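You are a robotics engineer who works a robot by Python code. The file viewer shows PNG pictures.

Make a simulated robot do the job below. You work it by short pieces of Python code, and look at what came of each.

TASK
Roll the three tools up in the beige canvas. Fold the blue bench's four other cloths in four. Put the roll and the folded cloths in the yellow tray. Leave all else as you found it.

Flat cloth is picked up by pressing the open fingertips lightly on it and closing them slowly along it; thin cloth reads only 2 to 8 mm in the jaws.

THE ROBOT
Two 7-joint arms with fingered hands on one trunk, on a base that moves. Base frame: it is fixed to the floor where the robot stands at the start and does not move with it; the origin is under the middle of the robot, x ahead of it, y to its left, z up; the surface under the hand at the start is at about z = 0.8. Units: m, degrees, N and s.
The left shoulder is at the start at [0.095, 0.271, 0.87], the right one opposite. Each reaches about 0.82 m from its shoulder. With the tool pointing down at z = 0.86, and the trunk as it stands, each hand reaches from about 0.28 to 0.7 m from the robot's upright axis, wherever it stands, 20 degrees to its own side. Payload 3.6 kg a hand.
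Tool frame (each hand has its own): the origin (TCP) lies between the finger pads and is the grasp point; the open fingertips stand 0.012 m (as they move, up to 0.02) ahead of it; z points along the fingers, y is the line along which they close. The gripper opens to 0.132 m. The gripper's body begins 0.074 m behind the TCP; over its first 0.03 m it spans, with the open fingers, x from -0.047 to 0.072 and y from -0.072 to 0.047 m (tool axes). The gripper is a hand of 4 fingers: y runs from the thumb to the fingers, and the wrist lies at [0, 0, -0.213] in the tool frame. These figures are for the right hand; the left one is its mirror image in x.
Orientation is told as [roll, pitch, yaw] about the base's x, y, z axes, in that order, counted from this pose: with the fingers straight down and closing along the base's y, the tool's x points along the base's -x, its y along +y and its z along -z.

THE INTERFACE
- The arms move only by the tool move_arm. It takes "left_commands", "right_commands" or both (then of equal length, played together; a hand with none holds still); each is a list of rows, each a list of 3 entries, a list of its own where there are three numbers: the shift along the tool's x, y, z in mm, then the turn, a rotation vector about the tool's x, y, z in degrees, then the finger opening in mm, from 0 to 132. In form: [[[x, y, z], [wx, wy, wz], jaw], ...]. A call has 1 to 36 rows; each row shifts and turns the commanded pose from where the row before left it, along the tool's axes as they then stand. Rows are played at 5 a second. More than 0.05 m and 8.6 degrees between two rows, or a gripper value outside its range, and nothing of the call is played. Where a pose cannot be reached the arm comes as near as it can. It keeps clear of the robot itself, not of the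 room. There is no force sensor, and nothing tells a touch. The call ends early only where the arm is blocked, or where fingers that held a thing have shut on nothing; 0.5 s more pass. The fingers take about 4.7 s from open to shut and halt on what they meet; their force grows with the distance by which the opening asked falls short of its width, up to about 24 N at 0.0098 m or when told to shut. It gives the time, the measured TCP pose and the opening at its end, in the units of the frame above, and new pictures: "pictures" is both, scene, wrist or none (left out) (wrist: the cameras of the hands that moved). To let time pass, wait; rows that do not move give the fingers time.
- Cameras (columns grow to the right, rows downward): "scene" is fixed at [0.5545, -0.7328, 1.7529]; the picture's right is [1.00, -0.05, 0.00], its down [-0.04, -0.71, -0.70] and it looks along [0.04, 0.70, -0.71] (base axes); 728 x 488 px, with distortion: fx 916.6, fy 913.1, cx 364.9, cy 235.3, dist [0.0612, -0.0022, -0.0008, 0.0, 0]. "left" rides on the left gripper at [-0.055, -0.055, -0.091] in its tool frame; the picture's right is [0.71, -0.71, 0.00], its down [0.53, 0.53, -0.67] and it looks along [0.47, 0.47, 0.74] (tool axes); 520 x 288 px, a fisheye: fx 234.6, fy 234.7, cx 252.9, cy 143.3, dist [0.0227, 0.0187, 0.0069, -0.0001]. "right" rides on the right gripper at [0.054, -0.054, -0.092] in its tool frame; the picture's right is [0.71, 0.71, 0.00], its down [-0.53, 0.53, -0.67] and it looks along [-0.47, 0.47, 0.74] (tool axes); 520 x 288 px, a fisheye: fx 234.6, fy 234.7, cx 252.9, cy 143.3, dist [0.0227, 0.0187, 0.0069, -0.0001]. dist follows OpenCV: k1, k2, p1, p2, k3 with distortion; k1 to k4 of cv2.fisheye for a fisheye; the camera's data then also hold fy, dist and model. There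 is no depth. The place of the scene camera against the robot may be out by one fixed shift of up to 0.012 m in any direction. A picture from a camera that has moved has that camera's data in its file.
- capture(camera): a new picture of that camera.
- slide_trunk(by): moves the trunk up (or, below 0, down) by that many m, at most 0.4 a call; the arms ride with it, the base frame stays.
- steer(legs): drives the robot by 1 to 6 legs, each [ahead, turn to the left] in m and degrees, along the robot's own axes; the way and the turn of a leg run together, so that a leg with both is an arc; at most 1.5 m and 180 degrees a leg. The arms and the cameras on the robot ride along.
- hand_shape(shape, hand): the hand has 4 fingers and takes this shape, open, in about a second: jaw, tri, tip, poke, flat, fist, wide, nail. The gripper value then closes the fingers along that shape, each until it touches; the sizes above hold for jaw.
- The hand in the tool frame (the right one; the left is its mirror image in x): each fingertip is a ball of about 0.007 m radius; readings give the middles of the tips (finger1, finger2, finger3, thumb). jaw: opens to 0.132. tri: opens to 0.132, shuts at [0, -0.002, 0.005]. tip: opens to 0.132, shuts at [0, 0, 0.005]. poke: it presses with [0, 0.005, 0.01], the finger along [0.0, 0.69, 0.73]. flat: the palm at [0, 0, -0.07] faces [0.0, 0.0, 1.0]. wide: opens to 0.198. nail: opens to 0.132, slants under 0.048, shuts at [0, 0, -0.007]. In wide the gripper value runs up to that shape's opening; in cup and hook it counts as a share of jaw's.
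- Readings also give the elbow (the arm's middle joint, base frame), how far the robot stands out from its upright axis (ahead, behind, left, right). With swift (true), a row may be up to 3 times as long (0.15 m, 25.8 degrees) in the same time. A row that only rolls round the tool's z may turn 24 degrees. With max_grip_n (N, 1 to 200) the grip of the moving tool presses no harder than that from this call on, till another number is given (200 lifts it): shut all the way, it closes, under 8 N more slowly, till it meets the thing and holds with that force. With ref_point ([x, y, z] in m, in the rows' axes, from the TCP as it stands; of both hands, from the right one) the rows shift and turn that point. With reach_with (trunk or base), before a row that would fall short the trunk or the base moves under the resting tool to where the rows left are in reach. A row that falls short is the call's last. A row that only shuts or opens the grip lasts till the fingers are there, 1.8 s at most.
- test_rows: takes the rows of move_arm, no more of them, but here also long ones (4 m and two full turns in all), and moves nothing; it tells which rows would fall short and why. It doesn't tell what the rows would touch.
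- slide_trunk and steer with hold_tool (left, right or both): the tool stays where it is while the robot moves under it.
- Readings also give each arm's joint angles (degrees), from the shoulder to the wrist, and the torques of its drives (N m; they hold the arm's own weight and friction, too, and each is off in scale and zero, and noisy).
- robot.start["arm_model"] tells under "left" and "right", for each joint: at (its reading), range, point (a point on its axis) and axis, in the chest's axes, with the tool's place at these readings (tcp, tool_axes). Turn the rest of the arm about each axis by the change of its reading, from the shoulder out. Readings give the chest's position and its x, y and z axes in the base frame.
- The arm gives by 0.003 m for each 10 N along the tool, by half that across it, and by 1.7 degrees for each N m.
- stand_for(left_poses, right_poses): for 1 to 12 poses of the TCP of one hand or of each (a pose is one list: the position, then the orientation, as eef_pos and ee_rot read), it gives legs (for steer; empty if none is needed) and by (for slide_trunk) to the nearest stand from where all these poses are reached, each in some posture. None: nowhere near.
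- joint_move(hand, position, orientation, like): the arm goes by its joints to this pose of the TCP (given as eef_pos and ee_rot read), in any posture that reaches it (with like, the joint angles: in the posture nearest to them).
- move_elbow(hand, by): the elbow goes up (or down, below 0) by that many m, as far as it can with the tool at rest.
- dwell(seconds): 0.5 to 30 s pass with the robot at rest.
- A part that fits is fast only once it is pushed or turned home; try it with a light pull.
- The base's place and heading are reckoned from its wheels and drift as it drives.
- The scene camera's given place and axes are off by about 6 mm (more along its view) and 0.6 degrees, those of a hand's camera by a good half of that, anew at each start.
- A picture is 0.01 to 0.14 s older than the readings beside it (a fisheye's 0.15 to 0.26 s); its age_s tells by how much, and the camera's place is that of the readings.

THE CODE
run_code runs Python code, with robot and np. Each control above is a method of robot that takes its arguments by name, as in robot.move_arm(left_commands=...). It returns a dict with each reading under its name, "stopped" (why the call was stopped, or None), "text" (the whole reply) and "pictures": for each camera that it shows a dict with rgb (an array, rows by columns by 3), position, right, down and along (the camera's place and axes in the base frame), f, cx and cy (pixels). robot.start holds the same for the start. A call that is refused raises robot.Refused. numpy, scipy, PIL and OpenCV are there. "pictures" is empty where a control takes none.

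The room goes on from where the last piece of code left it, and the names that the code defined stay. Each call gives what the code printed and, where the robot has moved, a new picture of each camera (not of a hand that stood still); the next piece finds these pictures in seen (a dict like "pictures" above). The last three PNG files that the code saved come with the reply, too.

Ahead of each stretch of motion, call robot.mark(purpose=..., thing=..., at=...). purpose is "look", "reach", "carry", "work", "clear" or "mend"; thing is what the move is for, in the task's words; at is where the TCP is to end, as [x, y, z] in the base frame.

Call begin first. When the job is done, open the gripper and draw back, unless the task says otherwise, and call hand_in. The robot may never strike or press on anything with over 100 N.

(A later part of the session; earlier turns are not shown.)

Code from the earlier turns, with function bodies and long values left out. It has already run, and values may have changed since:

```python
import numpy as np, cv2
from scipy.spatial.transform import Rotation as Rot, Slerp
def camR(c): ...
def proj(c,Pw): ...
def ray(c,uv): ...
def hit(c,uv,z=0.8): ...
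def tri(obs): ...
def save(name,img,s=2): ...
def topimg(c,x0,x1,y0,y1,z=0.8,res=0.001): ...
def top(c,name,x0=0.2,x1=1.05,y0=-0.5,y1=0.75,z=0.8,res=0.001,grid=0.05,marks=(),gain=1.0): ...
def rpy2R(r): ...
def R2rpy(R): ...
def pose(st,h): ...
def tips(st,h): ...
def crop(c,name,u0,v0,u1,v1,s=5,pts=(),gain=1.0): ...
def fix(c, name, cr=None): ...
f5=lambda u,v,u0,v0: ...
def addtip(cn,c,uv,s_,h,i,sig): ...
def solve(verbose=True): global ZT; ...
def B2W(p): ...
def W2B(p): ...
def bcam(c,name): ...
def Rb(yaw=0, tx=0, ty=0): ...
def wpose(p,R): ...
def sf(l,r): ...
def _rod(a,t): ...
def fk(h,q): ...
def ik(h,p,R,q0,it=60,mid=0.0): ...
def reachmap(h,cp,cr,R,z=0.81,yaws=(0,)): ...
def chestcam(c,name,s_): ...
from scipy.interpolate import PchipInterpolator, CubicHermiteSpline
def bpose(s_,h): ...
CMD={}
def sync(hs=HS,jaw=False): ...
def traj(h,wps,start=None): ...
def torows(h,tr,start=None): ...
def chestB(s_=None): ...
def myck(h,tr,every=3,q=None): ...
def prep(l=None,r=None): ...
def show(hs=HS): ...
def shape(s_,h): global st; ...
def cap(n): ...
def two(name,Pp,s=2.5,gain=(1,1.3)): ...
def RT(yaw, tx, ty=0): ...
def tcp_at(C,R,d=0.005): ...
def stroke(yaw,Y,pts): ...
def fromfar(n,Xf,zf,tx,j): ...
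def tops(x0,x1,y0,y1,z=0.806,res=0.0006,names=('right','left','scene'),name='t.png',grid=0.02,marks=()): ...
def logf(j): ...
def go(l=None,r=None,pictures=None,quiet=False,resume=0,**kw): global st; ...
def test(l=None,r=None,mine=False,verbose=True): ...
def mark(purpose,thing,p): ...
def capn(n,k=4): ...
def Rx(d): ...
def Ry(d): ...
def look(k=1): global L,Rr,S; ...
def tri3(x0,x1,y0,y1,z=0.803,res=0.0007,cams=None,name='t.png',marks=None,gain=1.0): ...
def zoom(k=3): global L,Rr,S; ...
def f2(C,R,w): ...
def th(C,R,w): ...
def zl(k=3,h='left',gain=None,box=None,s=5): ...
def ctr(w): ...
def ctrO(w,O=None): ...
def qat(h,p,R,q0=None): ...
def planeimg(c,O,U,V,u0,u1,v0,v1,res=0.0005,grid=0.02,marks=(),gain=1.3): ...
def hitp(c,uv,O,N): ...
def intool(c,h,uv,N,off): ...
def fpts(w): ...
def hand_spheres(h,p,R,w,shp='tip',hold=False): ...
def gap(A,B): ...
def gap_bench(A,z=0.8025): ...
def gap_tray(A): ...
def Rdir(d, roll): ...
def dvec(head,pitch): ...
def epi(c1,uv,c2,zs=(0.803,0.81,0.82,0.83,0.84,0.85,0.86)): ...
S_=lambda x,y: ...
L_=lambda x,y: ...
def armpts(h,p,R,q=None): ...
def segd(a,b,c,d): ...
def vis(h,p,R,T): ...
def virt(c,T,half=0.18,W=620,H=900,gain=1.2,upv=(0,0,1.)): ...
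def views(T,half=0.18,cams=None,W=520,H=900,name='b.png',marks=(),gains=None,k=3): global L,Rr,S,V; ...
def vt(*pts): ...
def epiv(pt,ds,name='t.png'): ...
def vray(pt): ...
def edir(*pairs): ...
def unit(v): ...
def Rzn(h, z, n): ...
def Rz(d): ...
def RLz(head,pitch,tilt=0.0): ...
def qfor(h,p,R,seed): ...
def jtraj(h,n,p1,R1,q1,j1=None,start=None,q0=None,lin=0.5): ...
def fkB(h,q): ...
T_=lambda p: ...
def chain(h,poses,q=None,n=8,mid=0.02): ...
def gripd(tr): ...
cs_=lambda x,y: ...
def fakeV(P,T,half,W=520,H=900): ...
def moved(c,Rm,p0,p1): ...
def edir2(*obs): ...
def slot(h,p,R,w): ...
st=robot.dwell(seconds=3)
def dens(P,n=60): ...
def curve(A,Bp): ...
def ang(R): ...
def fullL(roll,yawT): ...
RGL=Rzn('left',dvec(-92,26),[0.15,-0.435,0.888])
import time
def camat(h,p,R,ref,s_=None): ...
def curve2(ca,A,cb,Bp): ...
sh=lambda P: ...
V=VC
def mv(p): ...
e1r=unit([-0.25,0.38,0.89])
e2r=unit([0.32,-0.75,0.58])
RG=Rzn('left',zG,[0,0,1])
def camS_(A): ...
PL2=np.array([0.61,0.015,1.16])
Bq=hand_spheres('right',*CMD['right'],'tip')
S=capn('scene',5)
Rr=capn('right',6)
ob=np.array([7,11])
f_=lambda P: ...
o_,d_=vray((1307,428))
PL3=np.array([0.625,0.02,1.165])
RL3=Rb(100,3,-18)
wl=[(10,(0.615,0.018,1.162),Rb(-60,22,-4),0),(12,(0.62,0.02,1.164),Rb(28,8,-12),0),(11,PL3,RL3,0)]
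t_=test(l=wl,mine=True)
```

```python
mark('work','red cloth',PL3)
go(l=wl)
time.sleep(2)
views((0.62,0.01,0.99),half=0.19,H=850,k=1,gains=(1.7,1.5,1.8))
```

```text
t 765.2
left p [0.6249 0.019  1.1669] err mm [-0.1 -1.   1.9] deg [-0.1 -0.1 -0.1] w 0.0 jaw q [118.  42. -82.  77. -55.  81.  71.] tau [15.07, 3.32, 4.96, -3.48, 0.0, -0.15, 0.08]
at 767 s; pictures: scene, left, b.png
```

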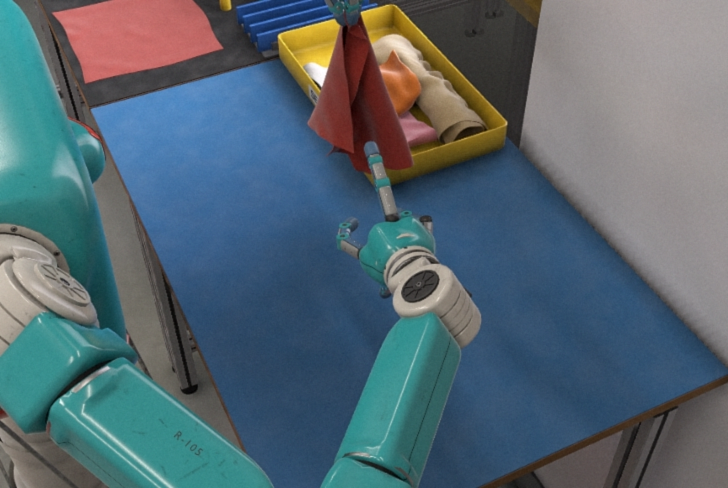

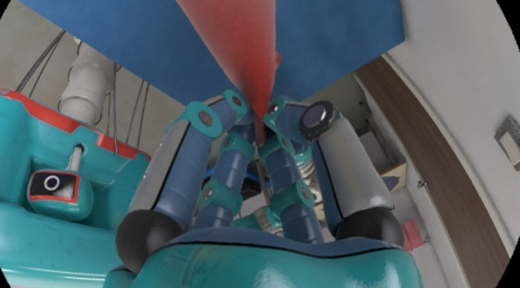

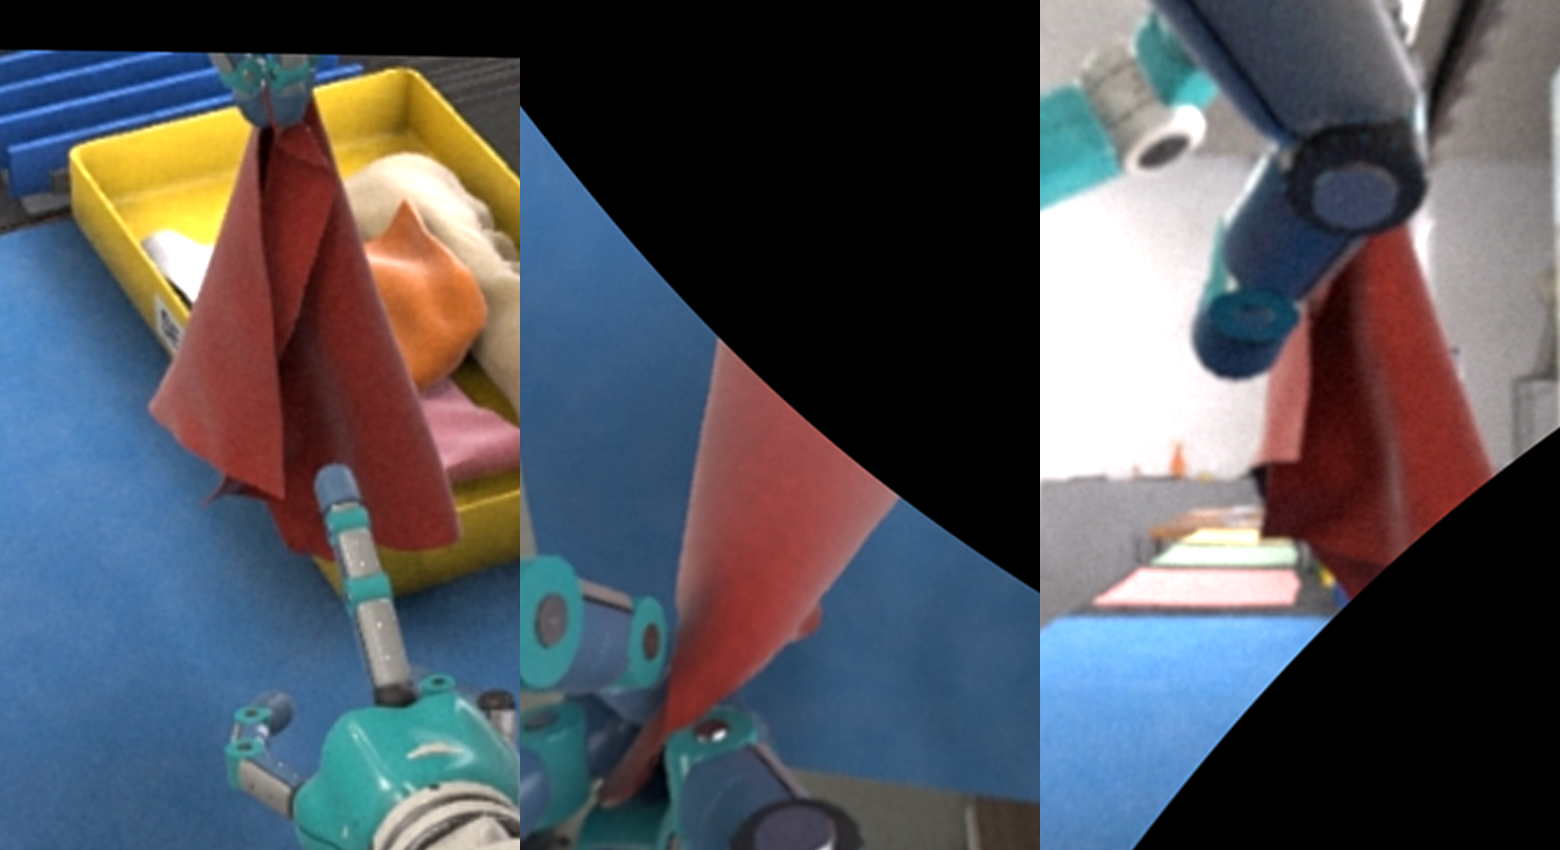

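```python
S=capn('scene',5); Rr=capn('right',6)
views((0.61,-0.03,1.0),half=0.10,H=900,W=780,cams=(S,Rr),gains=(2.2,2.2))
```

```text
at 767 s; pictures: b.png
```

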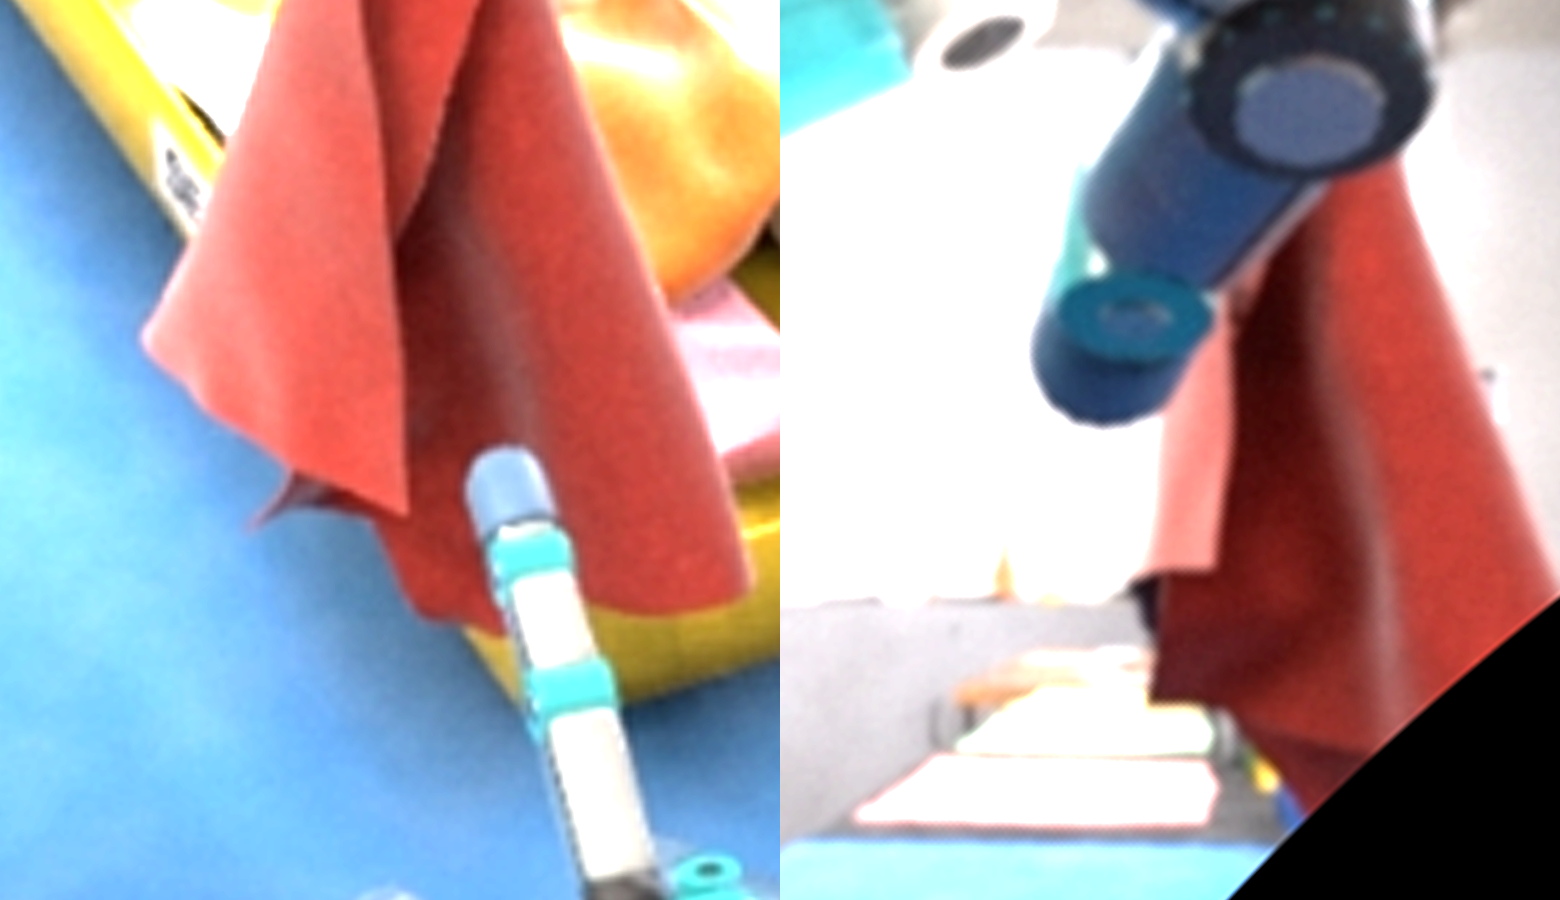

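```python
tp=W2B(tips(st,'right')); print('idle tip in S',np.round(proj(V[0],tp[2])))
for ob in (np.array([0,0]),np.array([8,13])):
    print('offset',ob)
    print('corner',vt(*f_([(408,513)]),(1217,570)))
    EV=curve([(1222,500),(1230,420),(1232,330)],f_([(408,513),(403,370),(392,250),(375,100),(360,0)]))
    EB=curve(f_([(350,490),(290,465),(210,415),(145,345)]),[(1217,570),(1160,570),(1135,582)])
    print('e2 corner',vt(*f_([(250,528)]),(1152,698)))
```

```text
idle tip in S [522. 485.]
offset [0 0]
corner (array([ 0.6192, -0.0215,  0.973 ]), array([0.0011, 0.0011]))
(1222, 500) (array([ 0.6215, -0.0124,  0.99  ]), array([0., 0.]))
(1230, 420) (array([ 0.6235, -0.0049,  1.0101]), array([0., 0.]))
(1232, 330) (array([0.6242, 0.0022, 1.0341]), array([0., 0.]))
(350, 490) (array([ 0.6089, -0.0098,  0.9736]), array([0., 0.]))
(290, 465) (array([0.6009, 0.0065, 0.9714]), array([0., 0.]))
(210, 415) (array([0.5949, 0.035 , 0.9693]), array([0.0027, 0.0027]))
(145, 345) (array([0.5918, 0.0669, 0.9688]), array([0.0033, 0.0033]))
e2 corner (array([0.6007, 0.027 , 0.9387]), array([0.0022, 0.0022]))
offset [ 8 13]
corner (array([ 0.6193, -0.0166,  0.9731]), array([0.001, 0.001]))
(1222, 500) (array([ 0.6215, -0.0077,  0.9904]), array([0., 0.]))
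(1230, 420) (array([ 0.6235, -0.0005,  1.0107]), array([0.0001, 0.0001]))
(1232, 330) (array([0.6243, 0.0074, 1.0353]), array([0., 0.]))
(342, 477) (array([ 0.6091, -0.0048,  0.9736]), array([0., 0.]))
(282, 452) (array([0.601 , 0.0114, 0.9716]), array([0., 0.]))
(202, 402) (array([0.5947, 0.04  , 0.9694]), array([0.0024, 0.0024]))
(137, 332) (array([0.5916, 0.0721, 0.9689]), array([0.0031, 0.0031]))
e2 corner (array([0.6006, 0.0325, 0.9383]), array([0.0018, 0.0018]))
at 767 s; pictures: none, as the robot has not moved
```

```python
Rprev=Rr; Vprev=V
GR=np.array([0.6125,-0.006,0.987]); RGR=Rdir(dvec(110,5),6)
w=[(9,GR-0.06*dvec(113,5),RGR,36)]
t_=test(r=w+[(4,GR,RGR,32)]); assert 'every row is in reach' in t_
mark('reach','red cloth',GR)
go(r=w); print(np.round(W2B(st['right_elbow']),3))
S=capn('scene',3); Rr=capn('right',5)
views((0.615,-0.015,0.985),half=0.06,H=700,cams=(S,Rprev,Rr),gains=(2.0,2.2,2.2),marks=[(0.6192,-0.0215,0.973),GR])
```

```text
right rows 13 max step 18.0 mm 4.0 deg
every row is in reach
right fingertips at the last pose, as now bent (base frame): [[0.575, 0.205, 0.894], [0.548, 0.21, 0.989], [0.579, 0.229, 1.083], [0.588, 0.245, 0.984]]
t 769.5
right p [ 0.637  -0.0615  0.9924] err mm [ 1.2 -0.5  0.2] deg [-0.  -0.3  0.1] w 0.0365 tip q [  53.   28.  -32.   67.  131.  -82. -163.] tau [15.92, 4.32, 3.95, 3.64, 0.55, 0.04, -0.1]
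[ 0.448 -0.381  0.982]
at 769 s; pictures: scene, right, b.png
```

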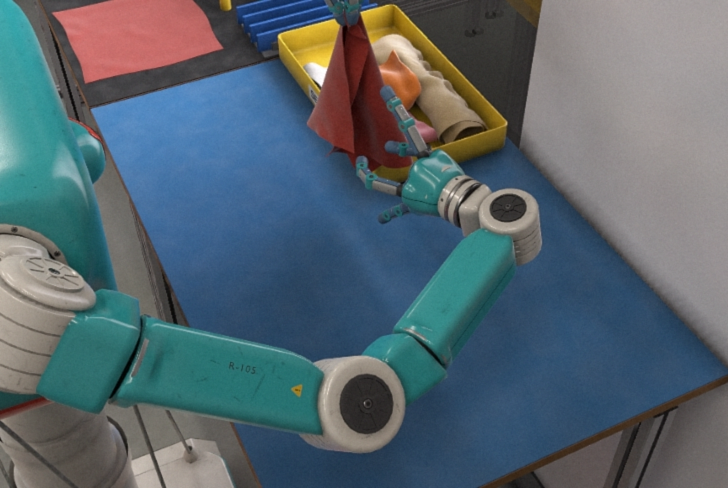

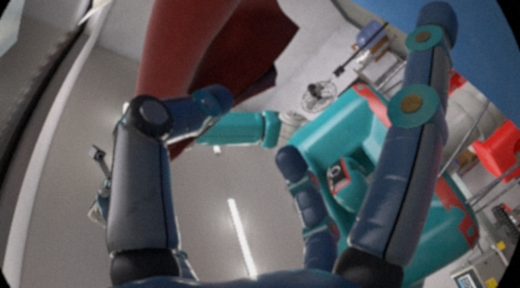

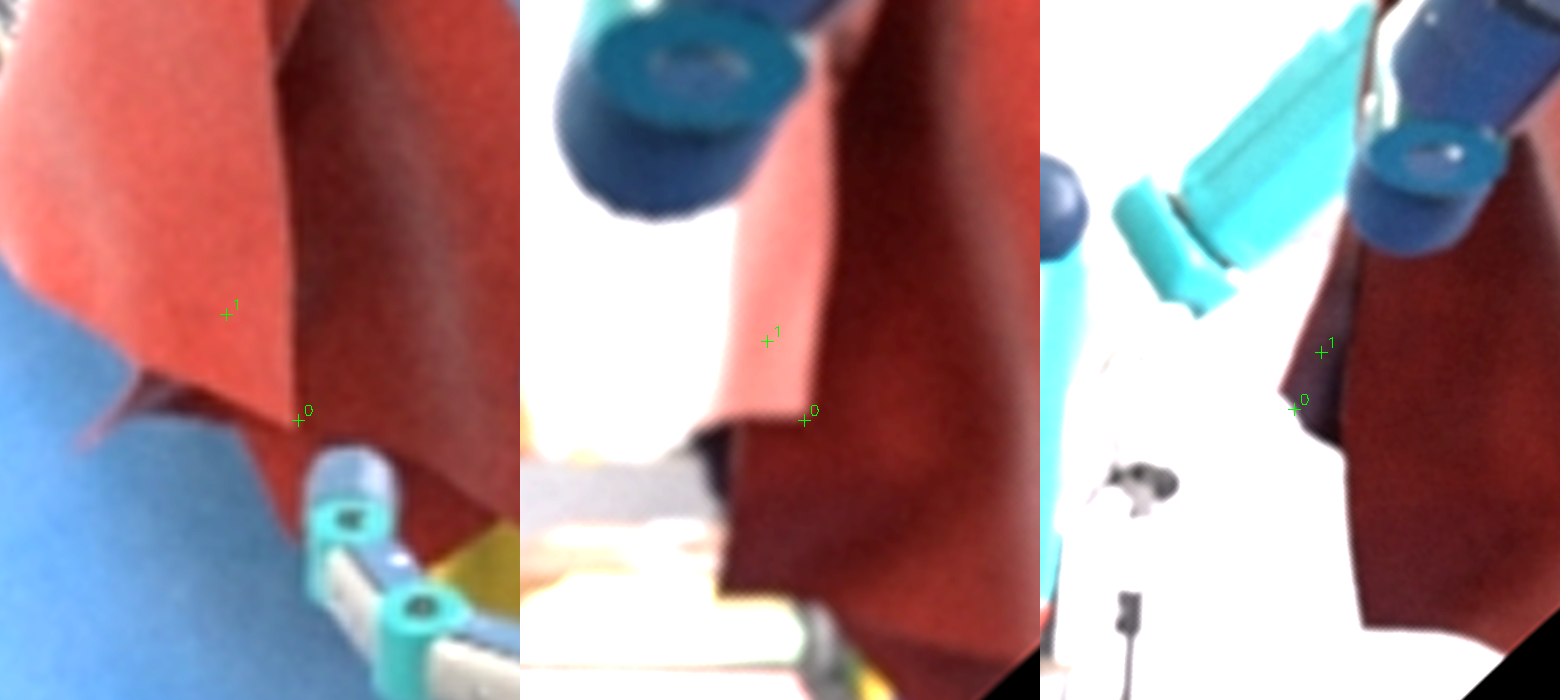

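```python
print('corner',vt((806,414),(1280,390)),vt((806,414),(1280,390),(295,424)))
print('e2 corner',vt((720,594),(1365,628)))
EV=curve([(815,330),(830,240),(833,150)],[(1280,390),(1310,305),(1345,205),(1372,100)])
EB=curve([(780,415),(745,417),(715,425)],[(1280,390),(1303,428),(1345,448)])
print('e2 edge'); E2e=curve([(728,510),(738,440)],[(1365,628),(1348,520),(1343,420),(1355,260)])
```

```text
corner (array([ 0.6198, -0.0258,  0.9746]), array([0.0007, 0.0007])) (array([ 0.6186, -0.0242,  0.9747]), array([0.0012, 0.0011, 0.0011]))
e2 corner (array([0.6025, 0.0196, 0.9391]), array([0.0005, 0.0005]))
(815, 330) (array([ 0.621 , -0.0208,  0.9879]), array([0.0001, 0.0001]))
(830, 240) (array([ 0.6236, -0.016 ,  1.0039]), array([0.0001, 0.0001]))
(833, 150) (array([ 0.6242, -0.0099,  1.0204]), array([0., 0.]))
(780, 415) (array([ 0.6151, -0.0169,  0.9739]), array([0., 0.]))
(745, 417) (array([ 0.6086, -0.0068,  0.9736]), array([0., 0.]))
(715, 425) (array([0.6021, 0.0139, 0.9727]), array([0.0005, 0.0005]))
e2 edge
(728, 510) (array([0.6045, 0.0124, 0.9562]), array([0.0001, 0.0001]))
(738, 440) (array([0.6066, 0.0084, 0.9694]), array([0., 0.]))
at 769 s; pictures: none, as the robot has not moved
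```

```python
GR=np.array([0.6150,-0.0128,0.9885])
w=[(5,GR,RGR,30)]
assert 'every row is in reach' in test(r=w)
go(r=w)
views(tuple(GR),half=0.05,H=700,W=780,cams=(capn('scene',3),capn('right',4)),gains=(2.0,2.4),marks=[(0.6195,-0.025,0.9746),GR])
```

```text
right rows 5 max step 13.3 mm 0.0 deg
every row is in reach
right fingertips at the last pose, as now bent (base frame): [[0.58, 0.2, 0.896], [0.554, 0.206, 0.991], [0.584, 0.224, 1.085], [0.591, 0.239, 0.986]]
t 770.9
right p [ 0.6156 -0.0131  0.9885] err mm [ 0.6 -0.3  0. ] deg [-0.1 -0.2  0.1] w 0.0288 tip q [  52.   24.  -33.   72.  128.  -75. -160.] tau [14.69, 4.45, 4.17, 3.94, 0.6, 0.15, -0.16]
at 771 s; pictures: scene, right, b.png
```

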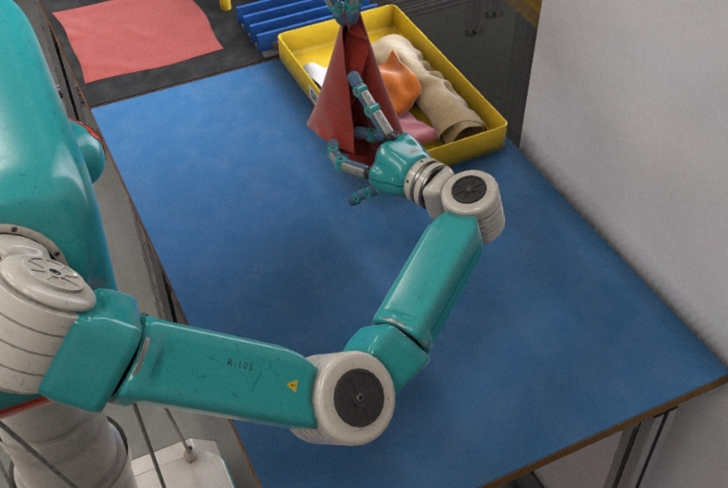

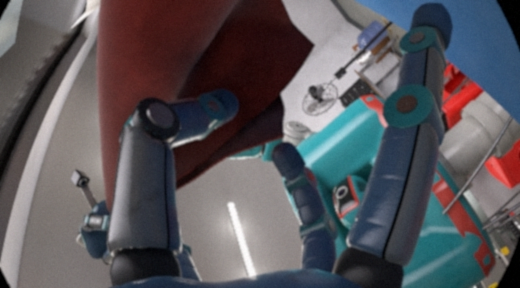

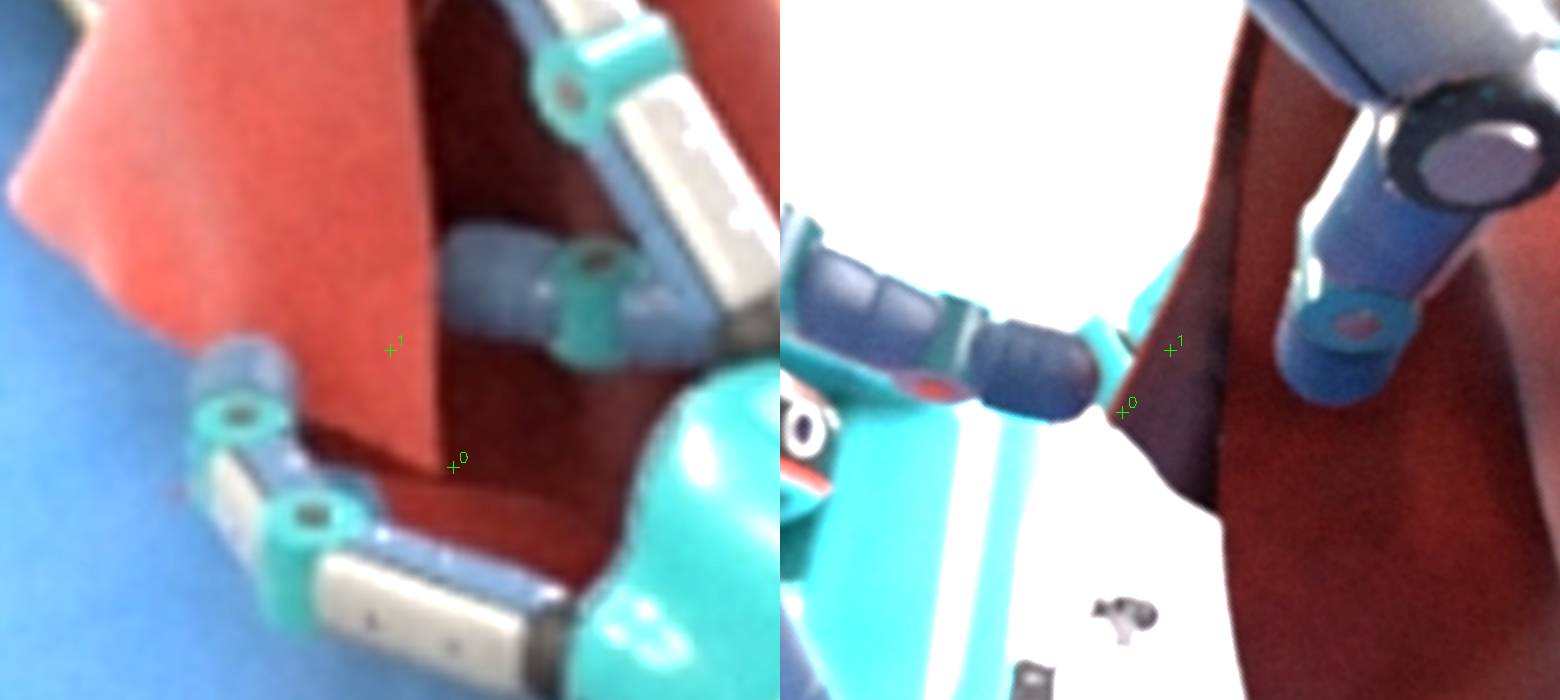

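```python
GR2=GR+0.003*dvec(120,0)
go(r=[(2,GR2,RGR,20),(1,None,None,0)],max_grip_n=24)
if st['right_gripper_width']>0.004: go(r=[(1,None,None,0)])
views(tuple(GR),half=0.05,H=700,W=780,cams=(capn('scene',3),capn('right',4)),gains=(2.0,2.6),marks=[(0.6195,-0.025,0.9746),GR2])
```

```text
t 773.2
right p [ 0.6144 -0.0103  0.9887] err mm [ 0.9 -0.1  0.2] deg [-0.1 -0.2  0.1] w 0.0 tip q [  52.   24.  -33.   73.  128.  -75. -160.] tau [15.02, 3.8, 4.16, 4.07, 0.58, 0.16, -0.13]
at 773 s; pictures: scene, right, b.png
```

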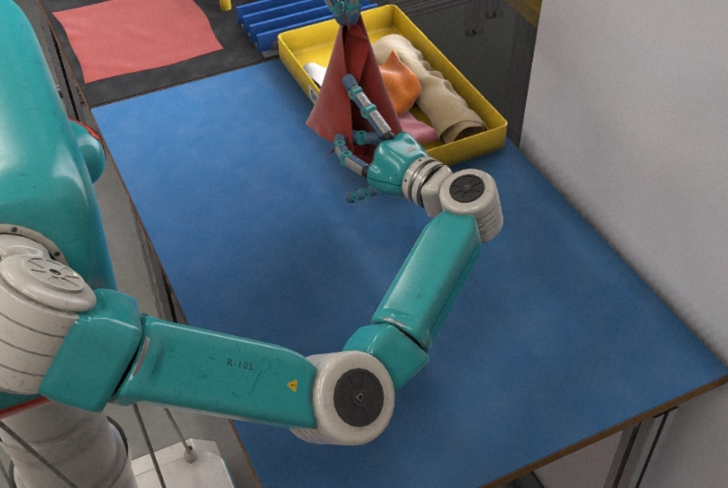

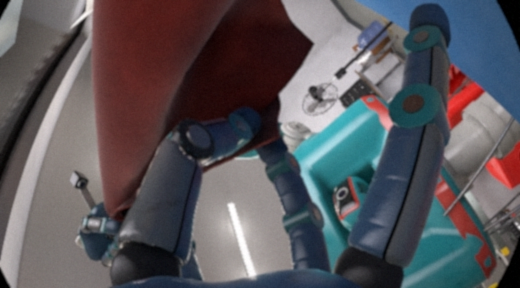

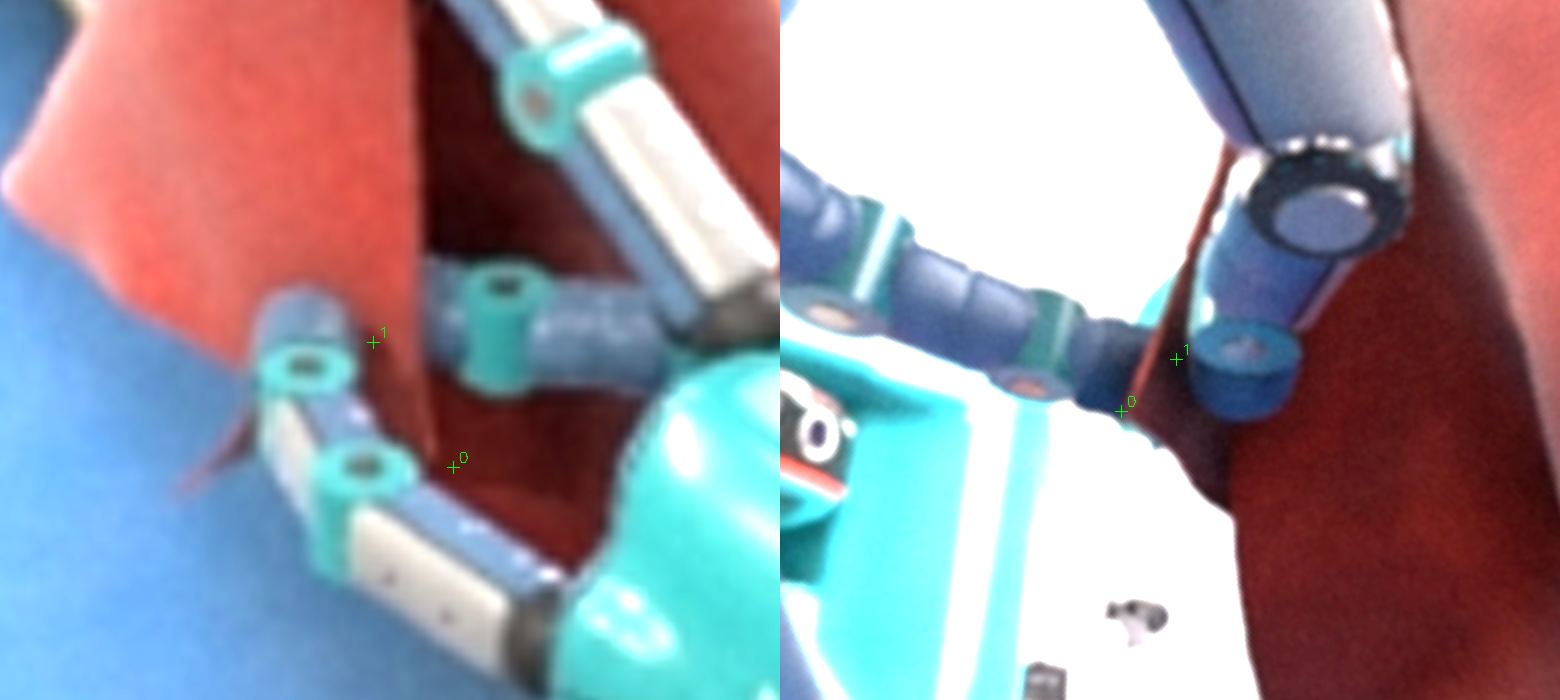

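```python
S=capn('scene',8); L=capn('left',5)
views(tuple(PL3-[0,0,0.03]),half=0.06,H=800,W=780,cams=(S,L),gains=(2.3,1.8))
```

```text
at 773 s; pictures: b.png
```

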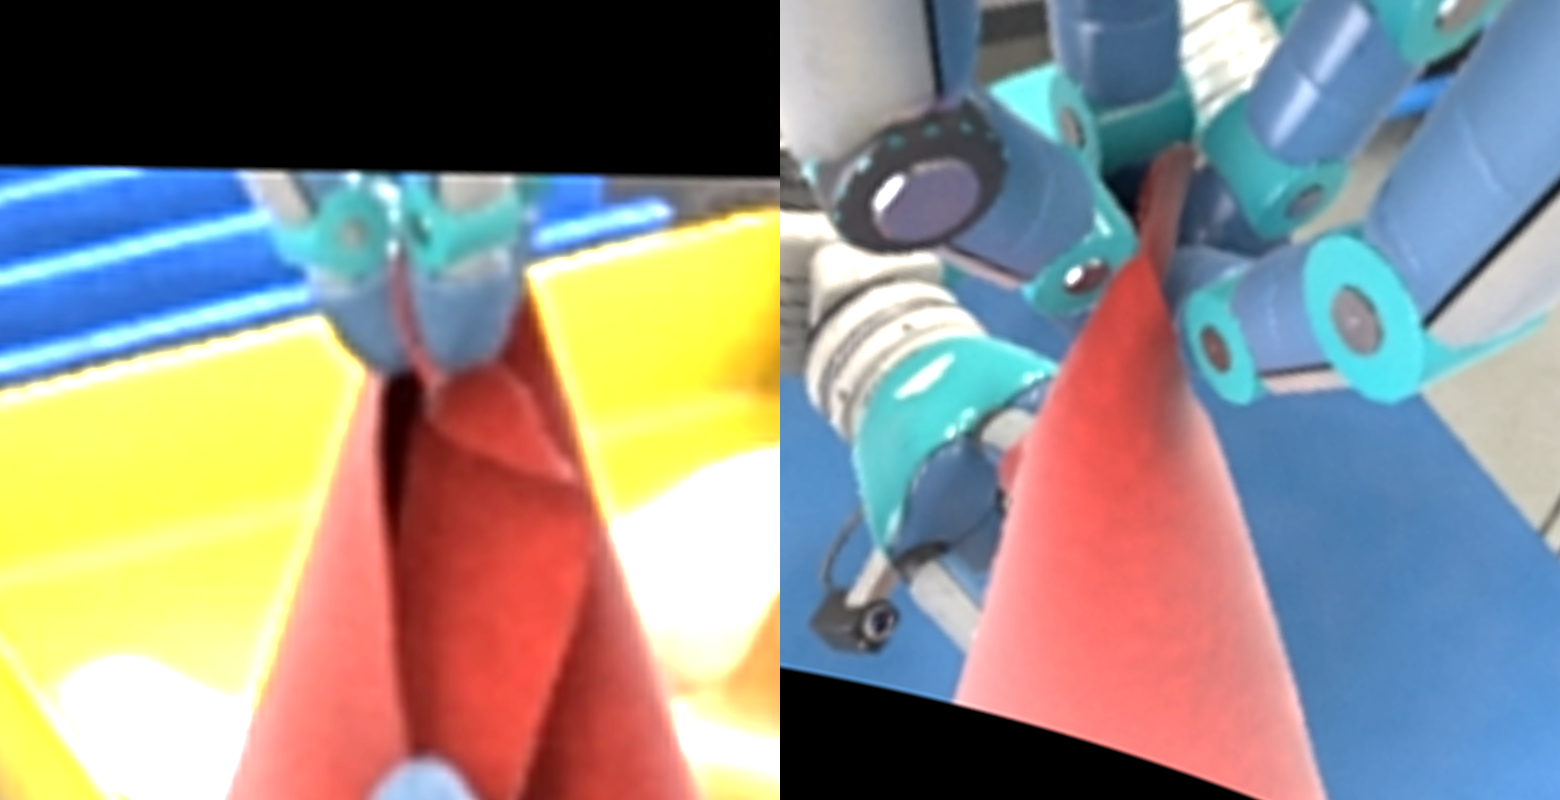

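```python
from scipy.optimize import least_squares
q0=qfor('left',CMD['left'][0],CMD['left'][1],st['left_joint angles'])[0]
PLc=np.array([0.53,0.02,1.075]); RLc=Rb(-45,8,-14)
qf,e=qfor('left',PLc,RLc,[122,45,-90,112,120,-60,120]); print(np.round(q0),np.round(qf),e)
def wristpath(keys,N,P0,P1):
    T=[k[0] for k in keys]; W=PchipInterpolator(T,np.array([k[1] for k in keys],float),axis=0)
    out=[];qs=[];q=q0.copy()
    for i in range(1,N+1):
        t=i/N; u=0.5*t+0.5*(3*t*t-2*t**3); w=W(u); p=P0+(P1-P0)*u; ref=q0[:4]*(1-u)+qf[:4]*u
        s=least_squares(lambda x:np.r_[(fkB('left',np.r_[x,w])[0]-p)*1000,0.02*(x-ref)],q[:4]); q=np.r_[s.x,w]
        out.append((p,fkB('left',q)[1],0)); qs.append(q)
    return out,np.array(qs)
keys=[(0,q0[4:]),(0.3,[-50,55,145]),(0.5,[-15,18,155]),(0.6,[20,-5,150]),(0.8,[85,-35,135]),(1,qf[4:])]
a,qs=wristpath(keys,40,np.array(CMD['left'][0]),PLc); a[-1]=(PLc,RLc,0)
for i in range(0,40,2): print(i,np.round(qs[i]),'z',np.round(a[i][1][:,2],2),'cam',np.round(a[i][1]@unit([-1,-1,0]),2))
t_=test(l=a)
```

```text
[119.  42. -83.  77. -54.  80.  70.] [124.  48. -94. 112. 117. -60. 128.] 2.8524388709357762e-05
0 [119.  42. -83.  78. -54.  80.  75.] z [ 0.05 -0.31 -0.95] cam [ 0.51  0.82 -0.24]
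2 [119.  43. -84.  79. -54.  79.  87.] z [ 0.06 -0.31 -0.95] cam [ 0.34  0.9  -0.27]
4 [119.  44. -85.  82. -54.  76.  99.] z [ 0.06 -0.33 -0.94] cam [ 0.14  0.94 -0.31]
6 [119.  46. -86.  85. -53.  73. 113.] z [ 0.07 -0.35 -0.93] cam [-0.07  0.93 -0.36]
8 [119.  48. -87.  89. -52.  69. 125.] z [ 0.09 -0.39 -0.92] cam [-0.28  0.87 -0.4 ]
10 [119.  50. -88.  93. -52.  63. 136.] z [ 0.1  -0.44 -0.89] cam [-0.45  0.78 -0.44]
12 [119.  53. -90.  97. -50.  57. 144.] z [ 0.11 -0.51 -0.85] cam [-0.57  0.67 -0.47]
14 [119.  57. -93. 102. -47.  49. 148.] z [ 0.1 -0.6 -0.8] cam [-0.67  0.55 -0.5 ]
16 [117.  61. -96. 107. -37.  37. 152.] z [ 0.08 -0.73 -0.68] cam [-0.83  0.32 -0.45]
18 [ 115.   65. -100.  113.  -23.   25.  155.] z [ 0.11 -0.84 -0.53] cam [-0.96  0.05 -0.28]
20 [ 113.   67. -103.  120.   -6.   11.  154.] z [ 0.19 -0.89 -0.41] cam [-0.98 -0.2  -0.04]
22 [ 114.   68. -104.  128.   18.   -4.  150.] z [ 0.32 -0.87 -0.38] cam [-0.88 -0.43  0.22]
24 [ 117.   67. -103.  132.   39.  -14.  146.] z [ 0.4  -0.8  -0.45] cam [-0.72 -0.58  0.38]
26 [ 120.   65. -101.  132.   60.  -23.  141.] z [ 0.43 -0.71 -0.56] cam [-0.56 -0.7   0.45]
28 [122.  62. -99. 130.  78. -31. 137.] z [ 0.41 -0.61 -0.68] cam [-0.41 -0.79  0.46]
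30 [124.  59. -97. 127.  90. -38. 134.] z [ 0.38 -0.52 -0.77] cam [-0.3  -0.85  0.43]
32 [125.  56. -96. 123.  99. -44. 132.] z [ 0.32 -0.44 -0.84] cam [-0.2  -0.9   0.39]
34 [125.  53. -95. 119. 107. -50. 130.] z [ 0.26 -0.36 -0.89] cam [-0.12 -0.93  0.34]
36 [125.  51. -95. 115. 112. -55. 129.] z [ 0.2  -0.31 -0.93] cam [-0.06 -0.95  0.3 ]
38 [124.  49. -94. 113. 116. -58. 128.] z [ 0.16 -0.26 -0.95] cam [-0.03 -0.97  0.26]
left rows 40 max step 4.1 mm 11.3 deg
every row is in reach
left fingertips at the last pose, as now bent (base frame): [[0.49, 0.213, 1.072], [0.488, 0.22, 1.066], [0.48, 0.217, 1.065], [0.482, 0.209, 1.07]]
at 773 s; pictures: scene
```

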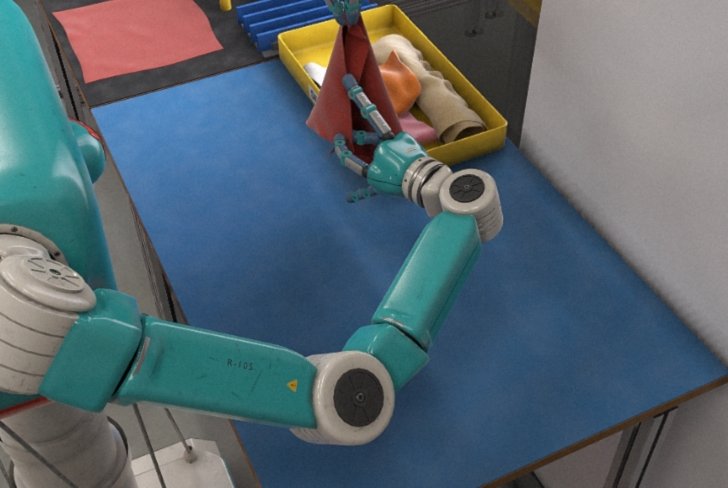

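```python
fine,_=wristpath(keys,160,np.array(CMD['left'][0]),PLc); fine[-1]=(PLc,RLc,0); fine=[tuple(CMD['left'])]+fine
cum=np.r_[0,np.cumsum([np.degrees(Rot.from_matrix(fine[i+1][1]@fine[i][1].T).magnitude()) for i in range(160)])]; print(cum[-1])
N=36; v=np.minimum(1,np.minimum((np.arange(N)+1)/3,(N-np.arange(N))/3)); s_=np.cumsum(v)/v.sum()
sl=Slerp(cum+np.arange(161)*1e-9,Rot.from_matrix(np.array([f[1] for f in fine]))); Pf=np.array([f[0] for f in fine])
a=[(np.array([np.interp(u*cum[-1],cum,Pf[:,k]) for k in range(3)]),sl(min(u*cum[-1],cum[-1])).as_matrix(),0) for u in s_]
wr=[(12,(0.592,-0.07,1.005),Rdir(dvec(100,14),4),0),(12,(0.55,-0.135,1.04),Rb(92,4,50),0),(12,(0.527,-0.168,1.075),Rb(90,4,22),0)]
r_=traj('right',wr)
t_=test(l=a,r=r_)
for i in range(0,36,2):
    A=hand_spheres('left',a[i][0],a[i][1],0,'jaw'); Bq=hand_spheres('right',r_[i][0],r_[i][1],0,'tip',True)
    print(i,'d %.3f'%np.linalg.norm(a[i][0]-r_[i][0]),'gap %.3f cam %.3f'%(gap(A,Bq),gap(camS_(A),Bq)),'lowest %.3f'%max(a[i][0][2]-0.32,r_[i][0][2]-0.225))
rest=[(4,(0.54,0.02,1.04),Rb(-45,4,-14),0),(10,(0.695,0.01,0.912),Rb(-45,-8,-14),0),(8,(0.603,0.018,0.888),Rb(-45,20,-14),0),(8,(0.563,0.02,0.832),Rb(-45,35,-12),0),(6,(0.525,0.085,0.89),Rb(-41,28,-28),43),(8,(0.562,0.17,0.93),Rb(-25,5,-52),43),(8,(0.587,0.031,0.852),RGL,42)]
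full=a+traj('left',rest,start=list(a[-1])); t_=test(l=full); _=myck('left',full[35:],every=6,q=qf)
```

```text
242.61596209740233
left rows 36 max step 6.3 mm 7.1 deg
right rows 36 max step 7.8 mm 2.6 deg
every row is in reach
left fingertips at the last pose, as now bent (base frame): [[0.49, 0.214, 1.072], [0.488, 0.221, 1.067], [0.48, 0.217, 1.065], [0.482, 0.209, 1.07]]
right fingertips at the last pose, as now bent (base frame): [[0.584, -0.036, 1.045], [0.545, 0.041, 1.069], [0.522, 0.114, 1.108], [0.558, 0.046, 1.07]]
0 d 0.179 gap 0.085 cam 0.180 lowest 0.844
2 d 0.175 gap 0.082 cam 0.178 lowest 0.841
4 d 0.171 gap 0.078 cam 0.177 lowest 0.837
6 d 0.168 gap 0.075 cam 0.176 lowest 0.833
8 d 0.165 gap 0.073 cam 0.175 lowest 0.827
10 d 0.161 gap 0.072 cam 0.173 lowest 0.820
12 d 0.158 gap 0.071 cam 0.171 lowest 0.813
14 d 0.159 gap 0.072 cam 0.170 lowest 0.809
16 d 0.160 gap 0.075 cam 0.168 lowest 0.805
18 d 0.163 gap 0.079 cam 0.166 lowest 0.802
20 d 0.167 gap 0.083 cam 0.162 lowest 0.806
22 d 0.171 gap 0.087 cam 0.157 lowest 0.812
24 d 0.173 gap 0.089 cam 0.149 lowest 0.818
26 d 0.176 gap 0.090 cam 0.140 lowest 0.825
28 d 0.178 gap 0.092 cam 0.127 lowest 0.832
30 d 0.181 gap 0.094 cam 0.111 lowest 0.838
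32 d 0.184 gap 0.091 cam 0.091 lowest 0.844
34 d 0.187 gap 0.079 cam 0.072 lowest 0.849
left rows 88 max step 28.1 mm 7.1 deg
every row is in reach
left fingertips at the last pose, as now bent (base frame): [[0.54, 0.244, 0.854], [0.538, 0.243, 0.845], [0.531, 0.24, 0.846], [0.532, 0.239, 0.856]]
l 0 [0.53  0.02  1.075] [123.  48. -92. 112. 115. -61. 129.] elbow [0.43 0.35 1.33] 
l 6 [0.561 0.019 1.015] [108.  43. -86. 104. 111. -66. 124.] elbow [0.47 0.35 1.26] 
l 12 [0.68  0.011 0.928] [ 92.  25. -80.  61. 109. -77.  96.] elbow [0.5  0.28 1.16] 
l 18 [0.656 0.014 0.899] [ 88.  32. -80.  83.  91. -67. 113.] elbow [0.5  0.32 1.14] 
l 24 [0.591 0.019 0.875] [ 78.  35. -78. 113.  54. -73. 143.] elbow [0.49 0.35 1.1 ] 
l 30 [0.563 0.02  0.832] [ 56.  28. -70. 119.  24. -89. 138.] elbow [0.44 0.35 0.97] 
l 36 [0.525 0.085 0.89 ] [ 36.  41. -44. 137.  39. -83. 127.] elbow [0.37 0.44 0.94] 
l 42 [0.552 0.161 0.926] [ 29.  54. -22. 121.  88. -70. 111.] elbow [0.32 0.5  0.98] 
l 48 [0.577 0.107 0.895] [ 32.  43. -28. 105.  98. -66.  96.] elbow [0.35 0.46 0.94] 
l 52 [0.587 0.031 0.852] [ 34.  30. -34.  93.  95. -62.  85.] elbow [0.37 0.4  0.91]
at 773 s; pictures: scene
```

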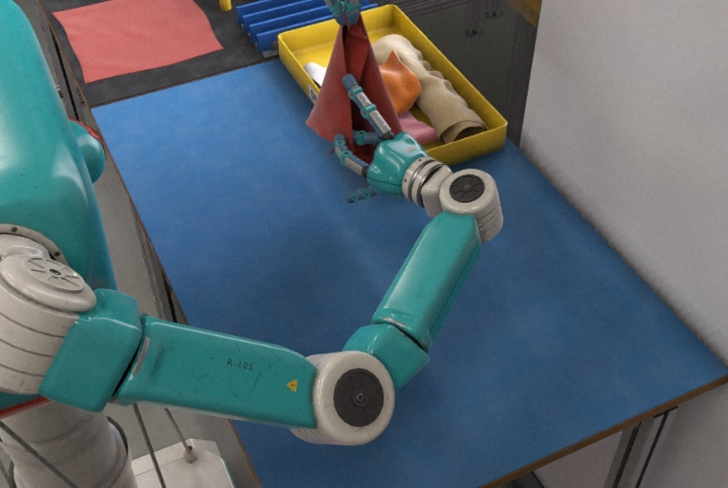

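```python
wr=[(12,(0.592,-0.08,1.018),Rdir(dvec(100,16),4),0),(12,(0.55,-0.142,1.055),Rb(92,4,48),0),(12,(0.527,-0.168,1.075),Rb(90,4,22),0)]
r_=traj('right',wr)
assert 'every row is in reach' in test(l=a,r=r_)
print(max(np.linalg.norm(a[i][0]-r_[i][0]) for i in range(36)),min(gap(hand_spheres('left',a[i][0],a[i][1],0,'jaw'),hand_spheres('right',r_[i][0],r_[i][1],0,'tip',True)) for i in range(36)))
mark('work','red cloth',PLc)
go(l=a,r=r_)
views((0.528,-0.075,0.97),half=0.19,H=800,k=1,gains=(1.7,1.5,1.8))
```

```text
left rows 36 max step 6.3 mm 7.1 deg
right rows 36 max step 7.8 mm 2.5 deg
every row is in reach
left fingertips at the last pose, as now bent (base frame): [[0.49, 0.214, 1.072], [0.488, 0.221, 1.067], [0.48, 0.217, 1.065], [0.482, 0.209, 1.07]]
right fingertips at the last pose, as now bent (base frame): [[0.585, -0.035, 1.044], [0.545, 0.041, 1.069], [0.522, 0.114, 1.107], [0.558, 0.046, 1.07]]
0.1880239346466295 0.06859404819313078
t 780.9
left p [0.5287 0.0199 1.0773] err mm [-1.3 -0.1  2.3] deg [ 0.1 -0.1 -0.1] w 0.0 jaw q [ 137.   46. -109.  112.  129.  -49.  120.] tau [11.7, 3.34, 3.71, -3.98, -0.11, 0.3, 0.14]
right p [ 0.5275 -0.1688  1.0753] err mm [ 0.5 -0.8  0.3] deg [-0.2 -0.3 -0.2] w 0.0 tip q [  76.   64.  -41.  121.  106.  -88. -103.] tau [11.52, 4.11, 4.62, -0.57, -0.17, 0.32, -0.16]
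at 782 s; pictures: scene, right, left, b.png
```

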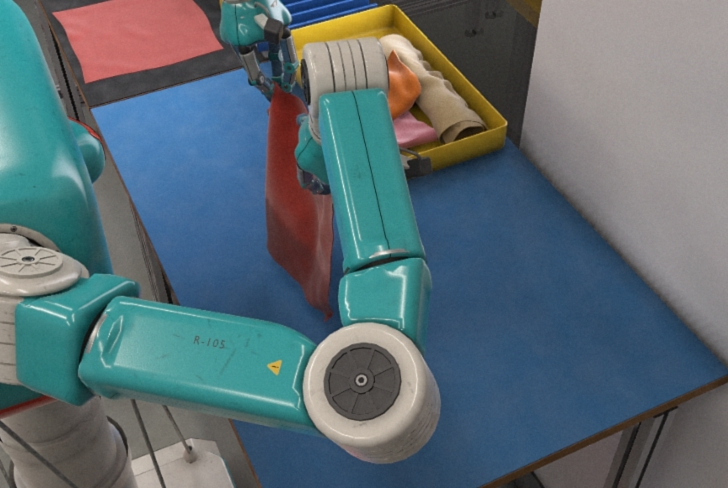

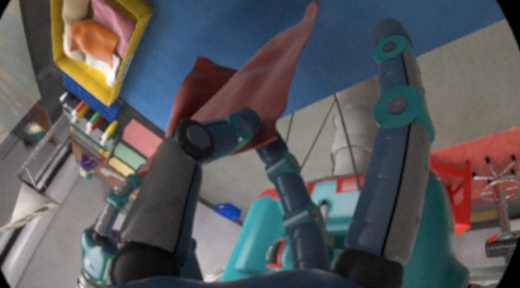

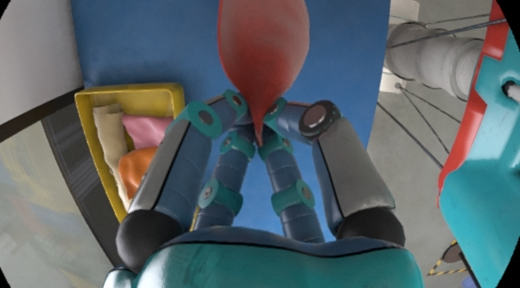

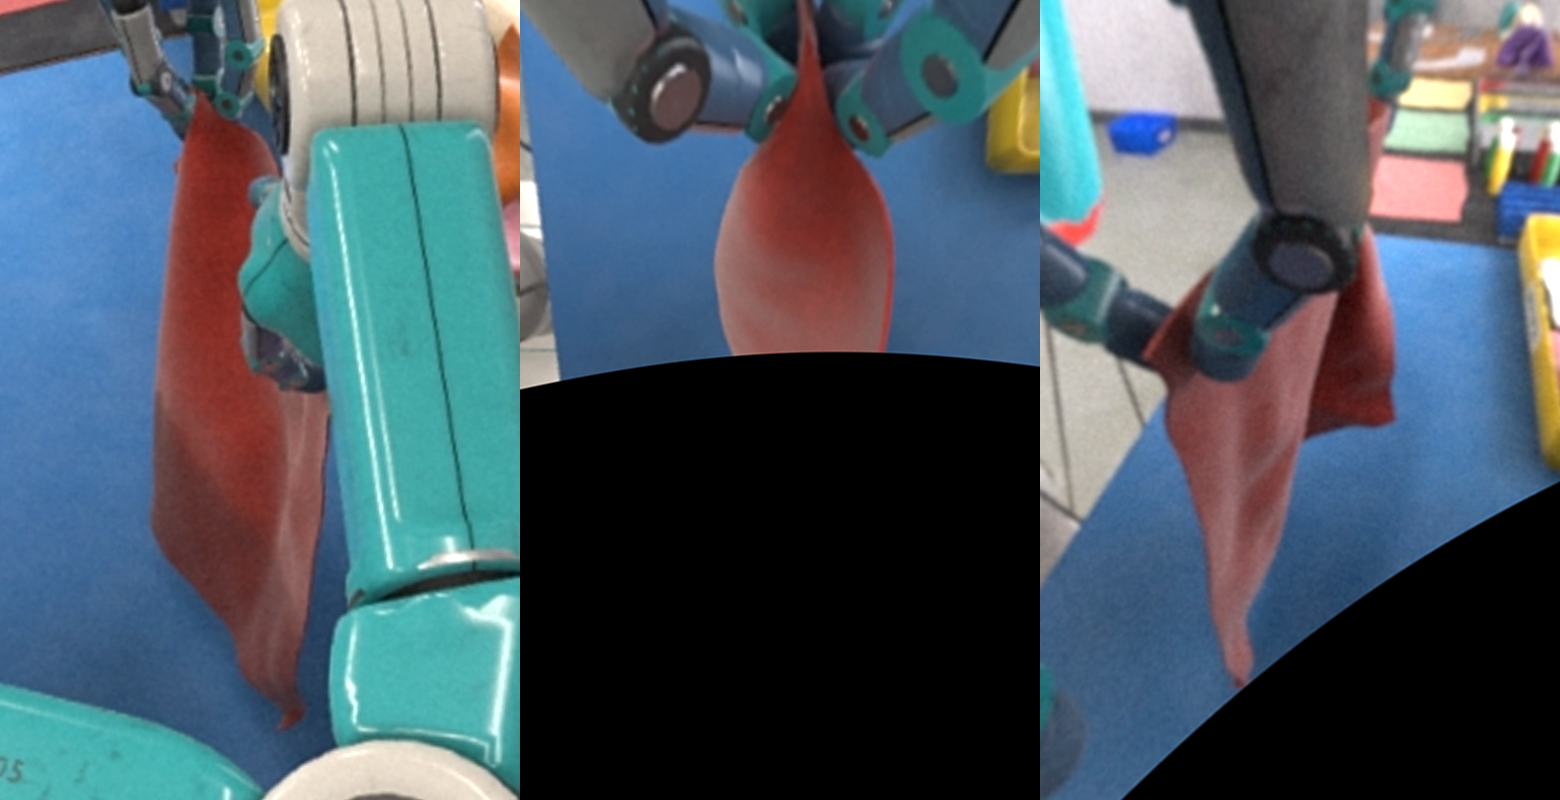

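```python
S=capn('scene',5); L=capn('left',4); Rr=capn('right',5)
views((0.528,-0.075,0.97),half=0.19,H=800,cams=(S,L,Rr),gains=(1.9,1.5,2.0),name='/tmp/x.png')
print('LR',vt((283,725),(1243,687)))
for z in (0.84,0.86,0.88): print('LL',np.round(hit(V[2],(1393-1040,420),z),3),np.round(hit(V[2],(1305-1040,437),z),3))
print('top edge'); TE=curve([(835,110),(865,165),(888,215),(895,270),(888,350)],[(205,95),(235,122),(268,145),(280,180),(290,230)])
pL,_=bpose(st,'left'); pR,_=bpose(st,'right')
for ty in (0,8,15):
    for tr in (22,30):
        A=hand_spheres('left',(0.53,0.025,1.075),Rb(-45,6,ty),0,'jaw'); Bq=hand_spheres('right',(0.527,-0.183,1.075),Rb(90,4,tr),0,'tip',True); print(ty,tr,'%.3f %.3f'%(gap(A,Bq),gap(camS_(A),Bq)))
```

```text
LR (array([ 0.5145, -0.1551,  0.8239]), array([0.0038, 0.0038]))
LL [0.57  0.056 0.84 ] [0.507 0.02  0.84 ]
LL [0.571 0.036 0.86 ] [0.511 0.002 0.86 ]
LL [0.571 0.015 0.88 ] [ 0.516 -0.016  0.88 ]
top edge
(835, 110) (array([0.5314, 0.0061, 1.0903]), array([0.0001, 0.0001]))
(865, 165) (array([ 0.5391, -0.0011,  1.0825]), array([0.0001, 0.0001]))
(888, 215) (array([ 0.5458, -0.0101,  1.0781]), array([0., 0.]))
(895, 270) (array([ 0.5618, -0.019 ,  1.032 ]), array([0., 0.]))
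(888, 350) (array([ 0.5509, -0.0411,  1.0658]), array([0., 0.]))
0 22 0.059 0.052
0 30 0.058 0.051
8 22 0.042 0.035
8 30 0.041 0.034
15 22 0.027 0.020
15 30 0.026 0.019
at 782 s; pictures: x.png
```

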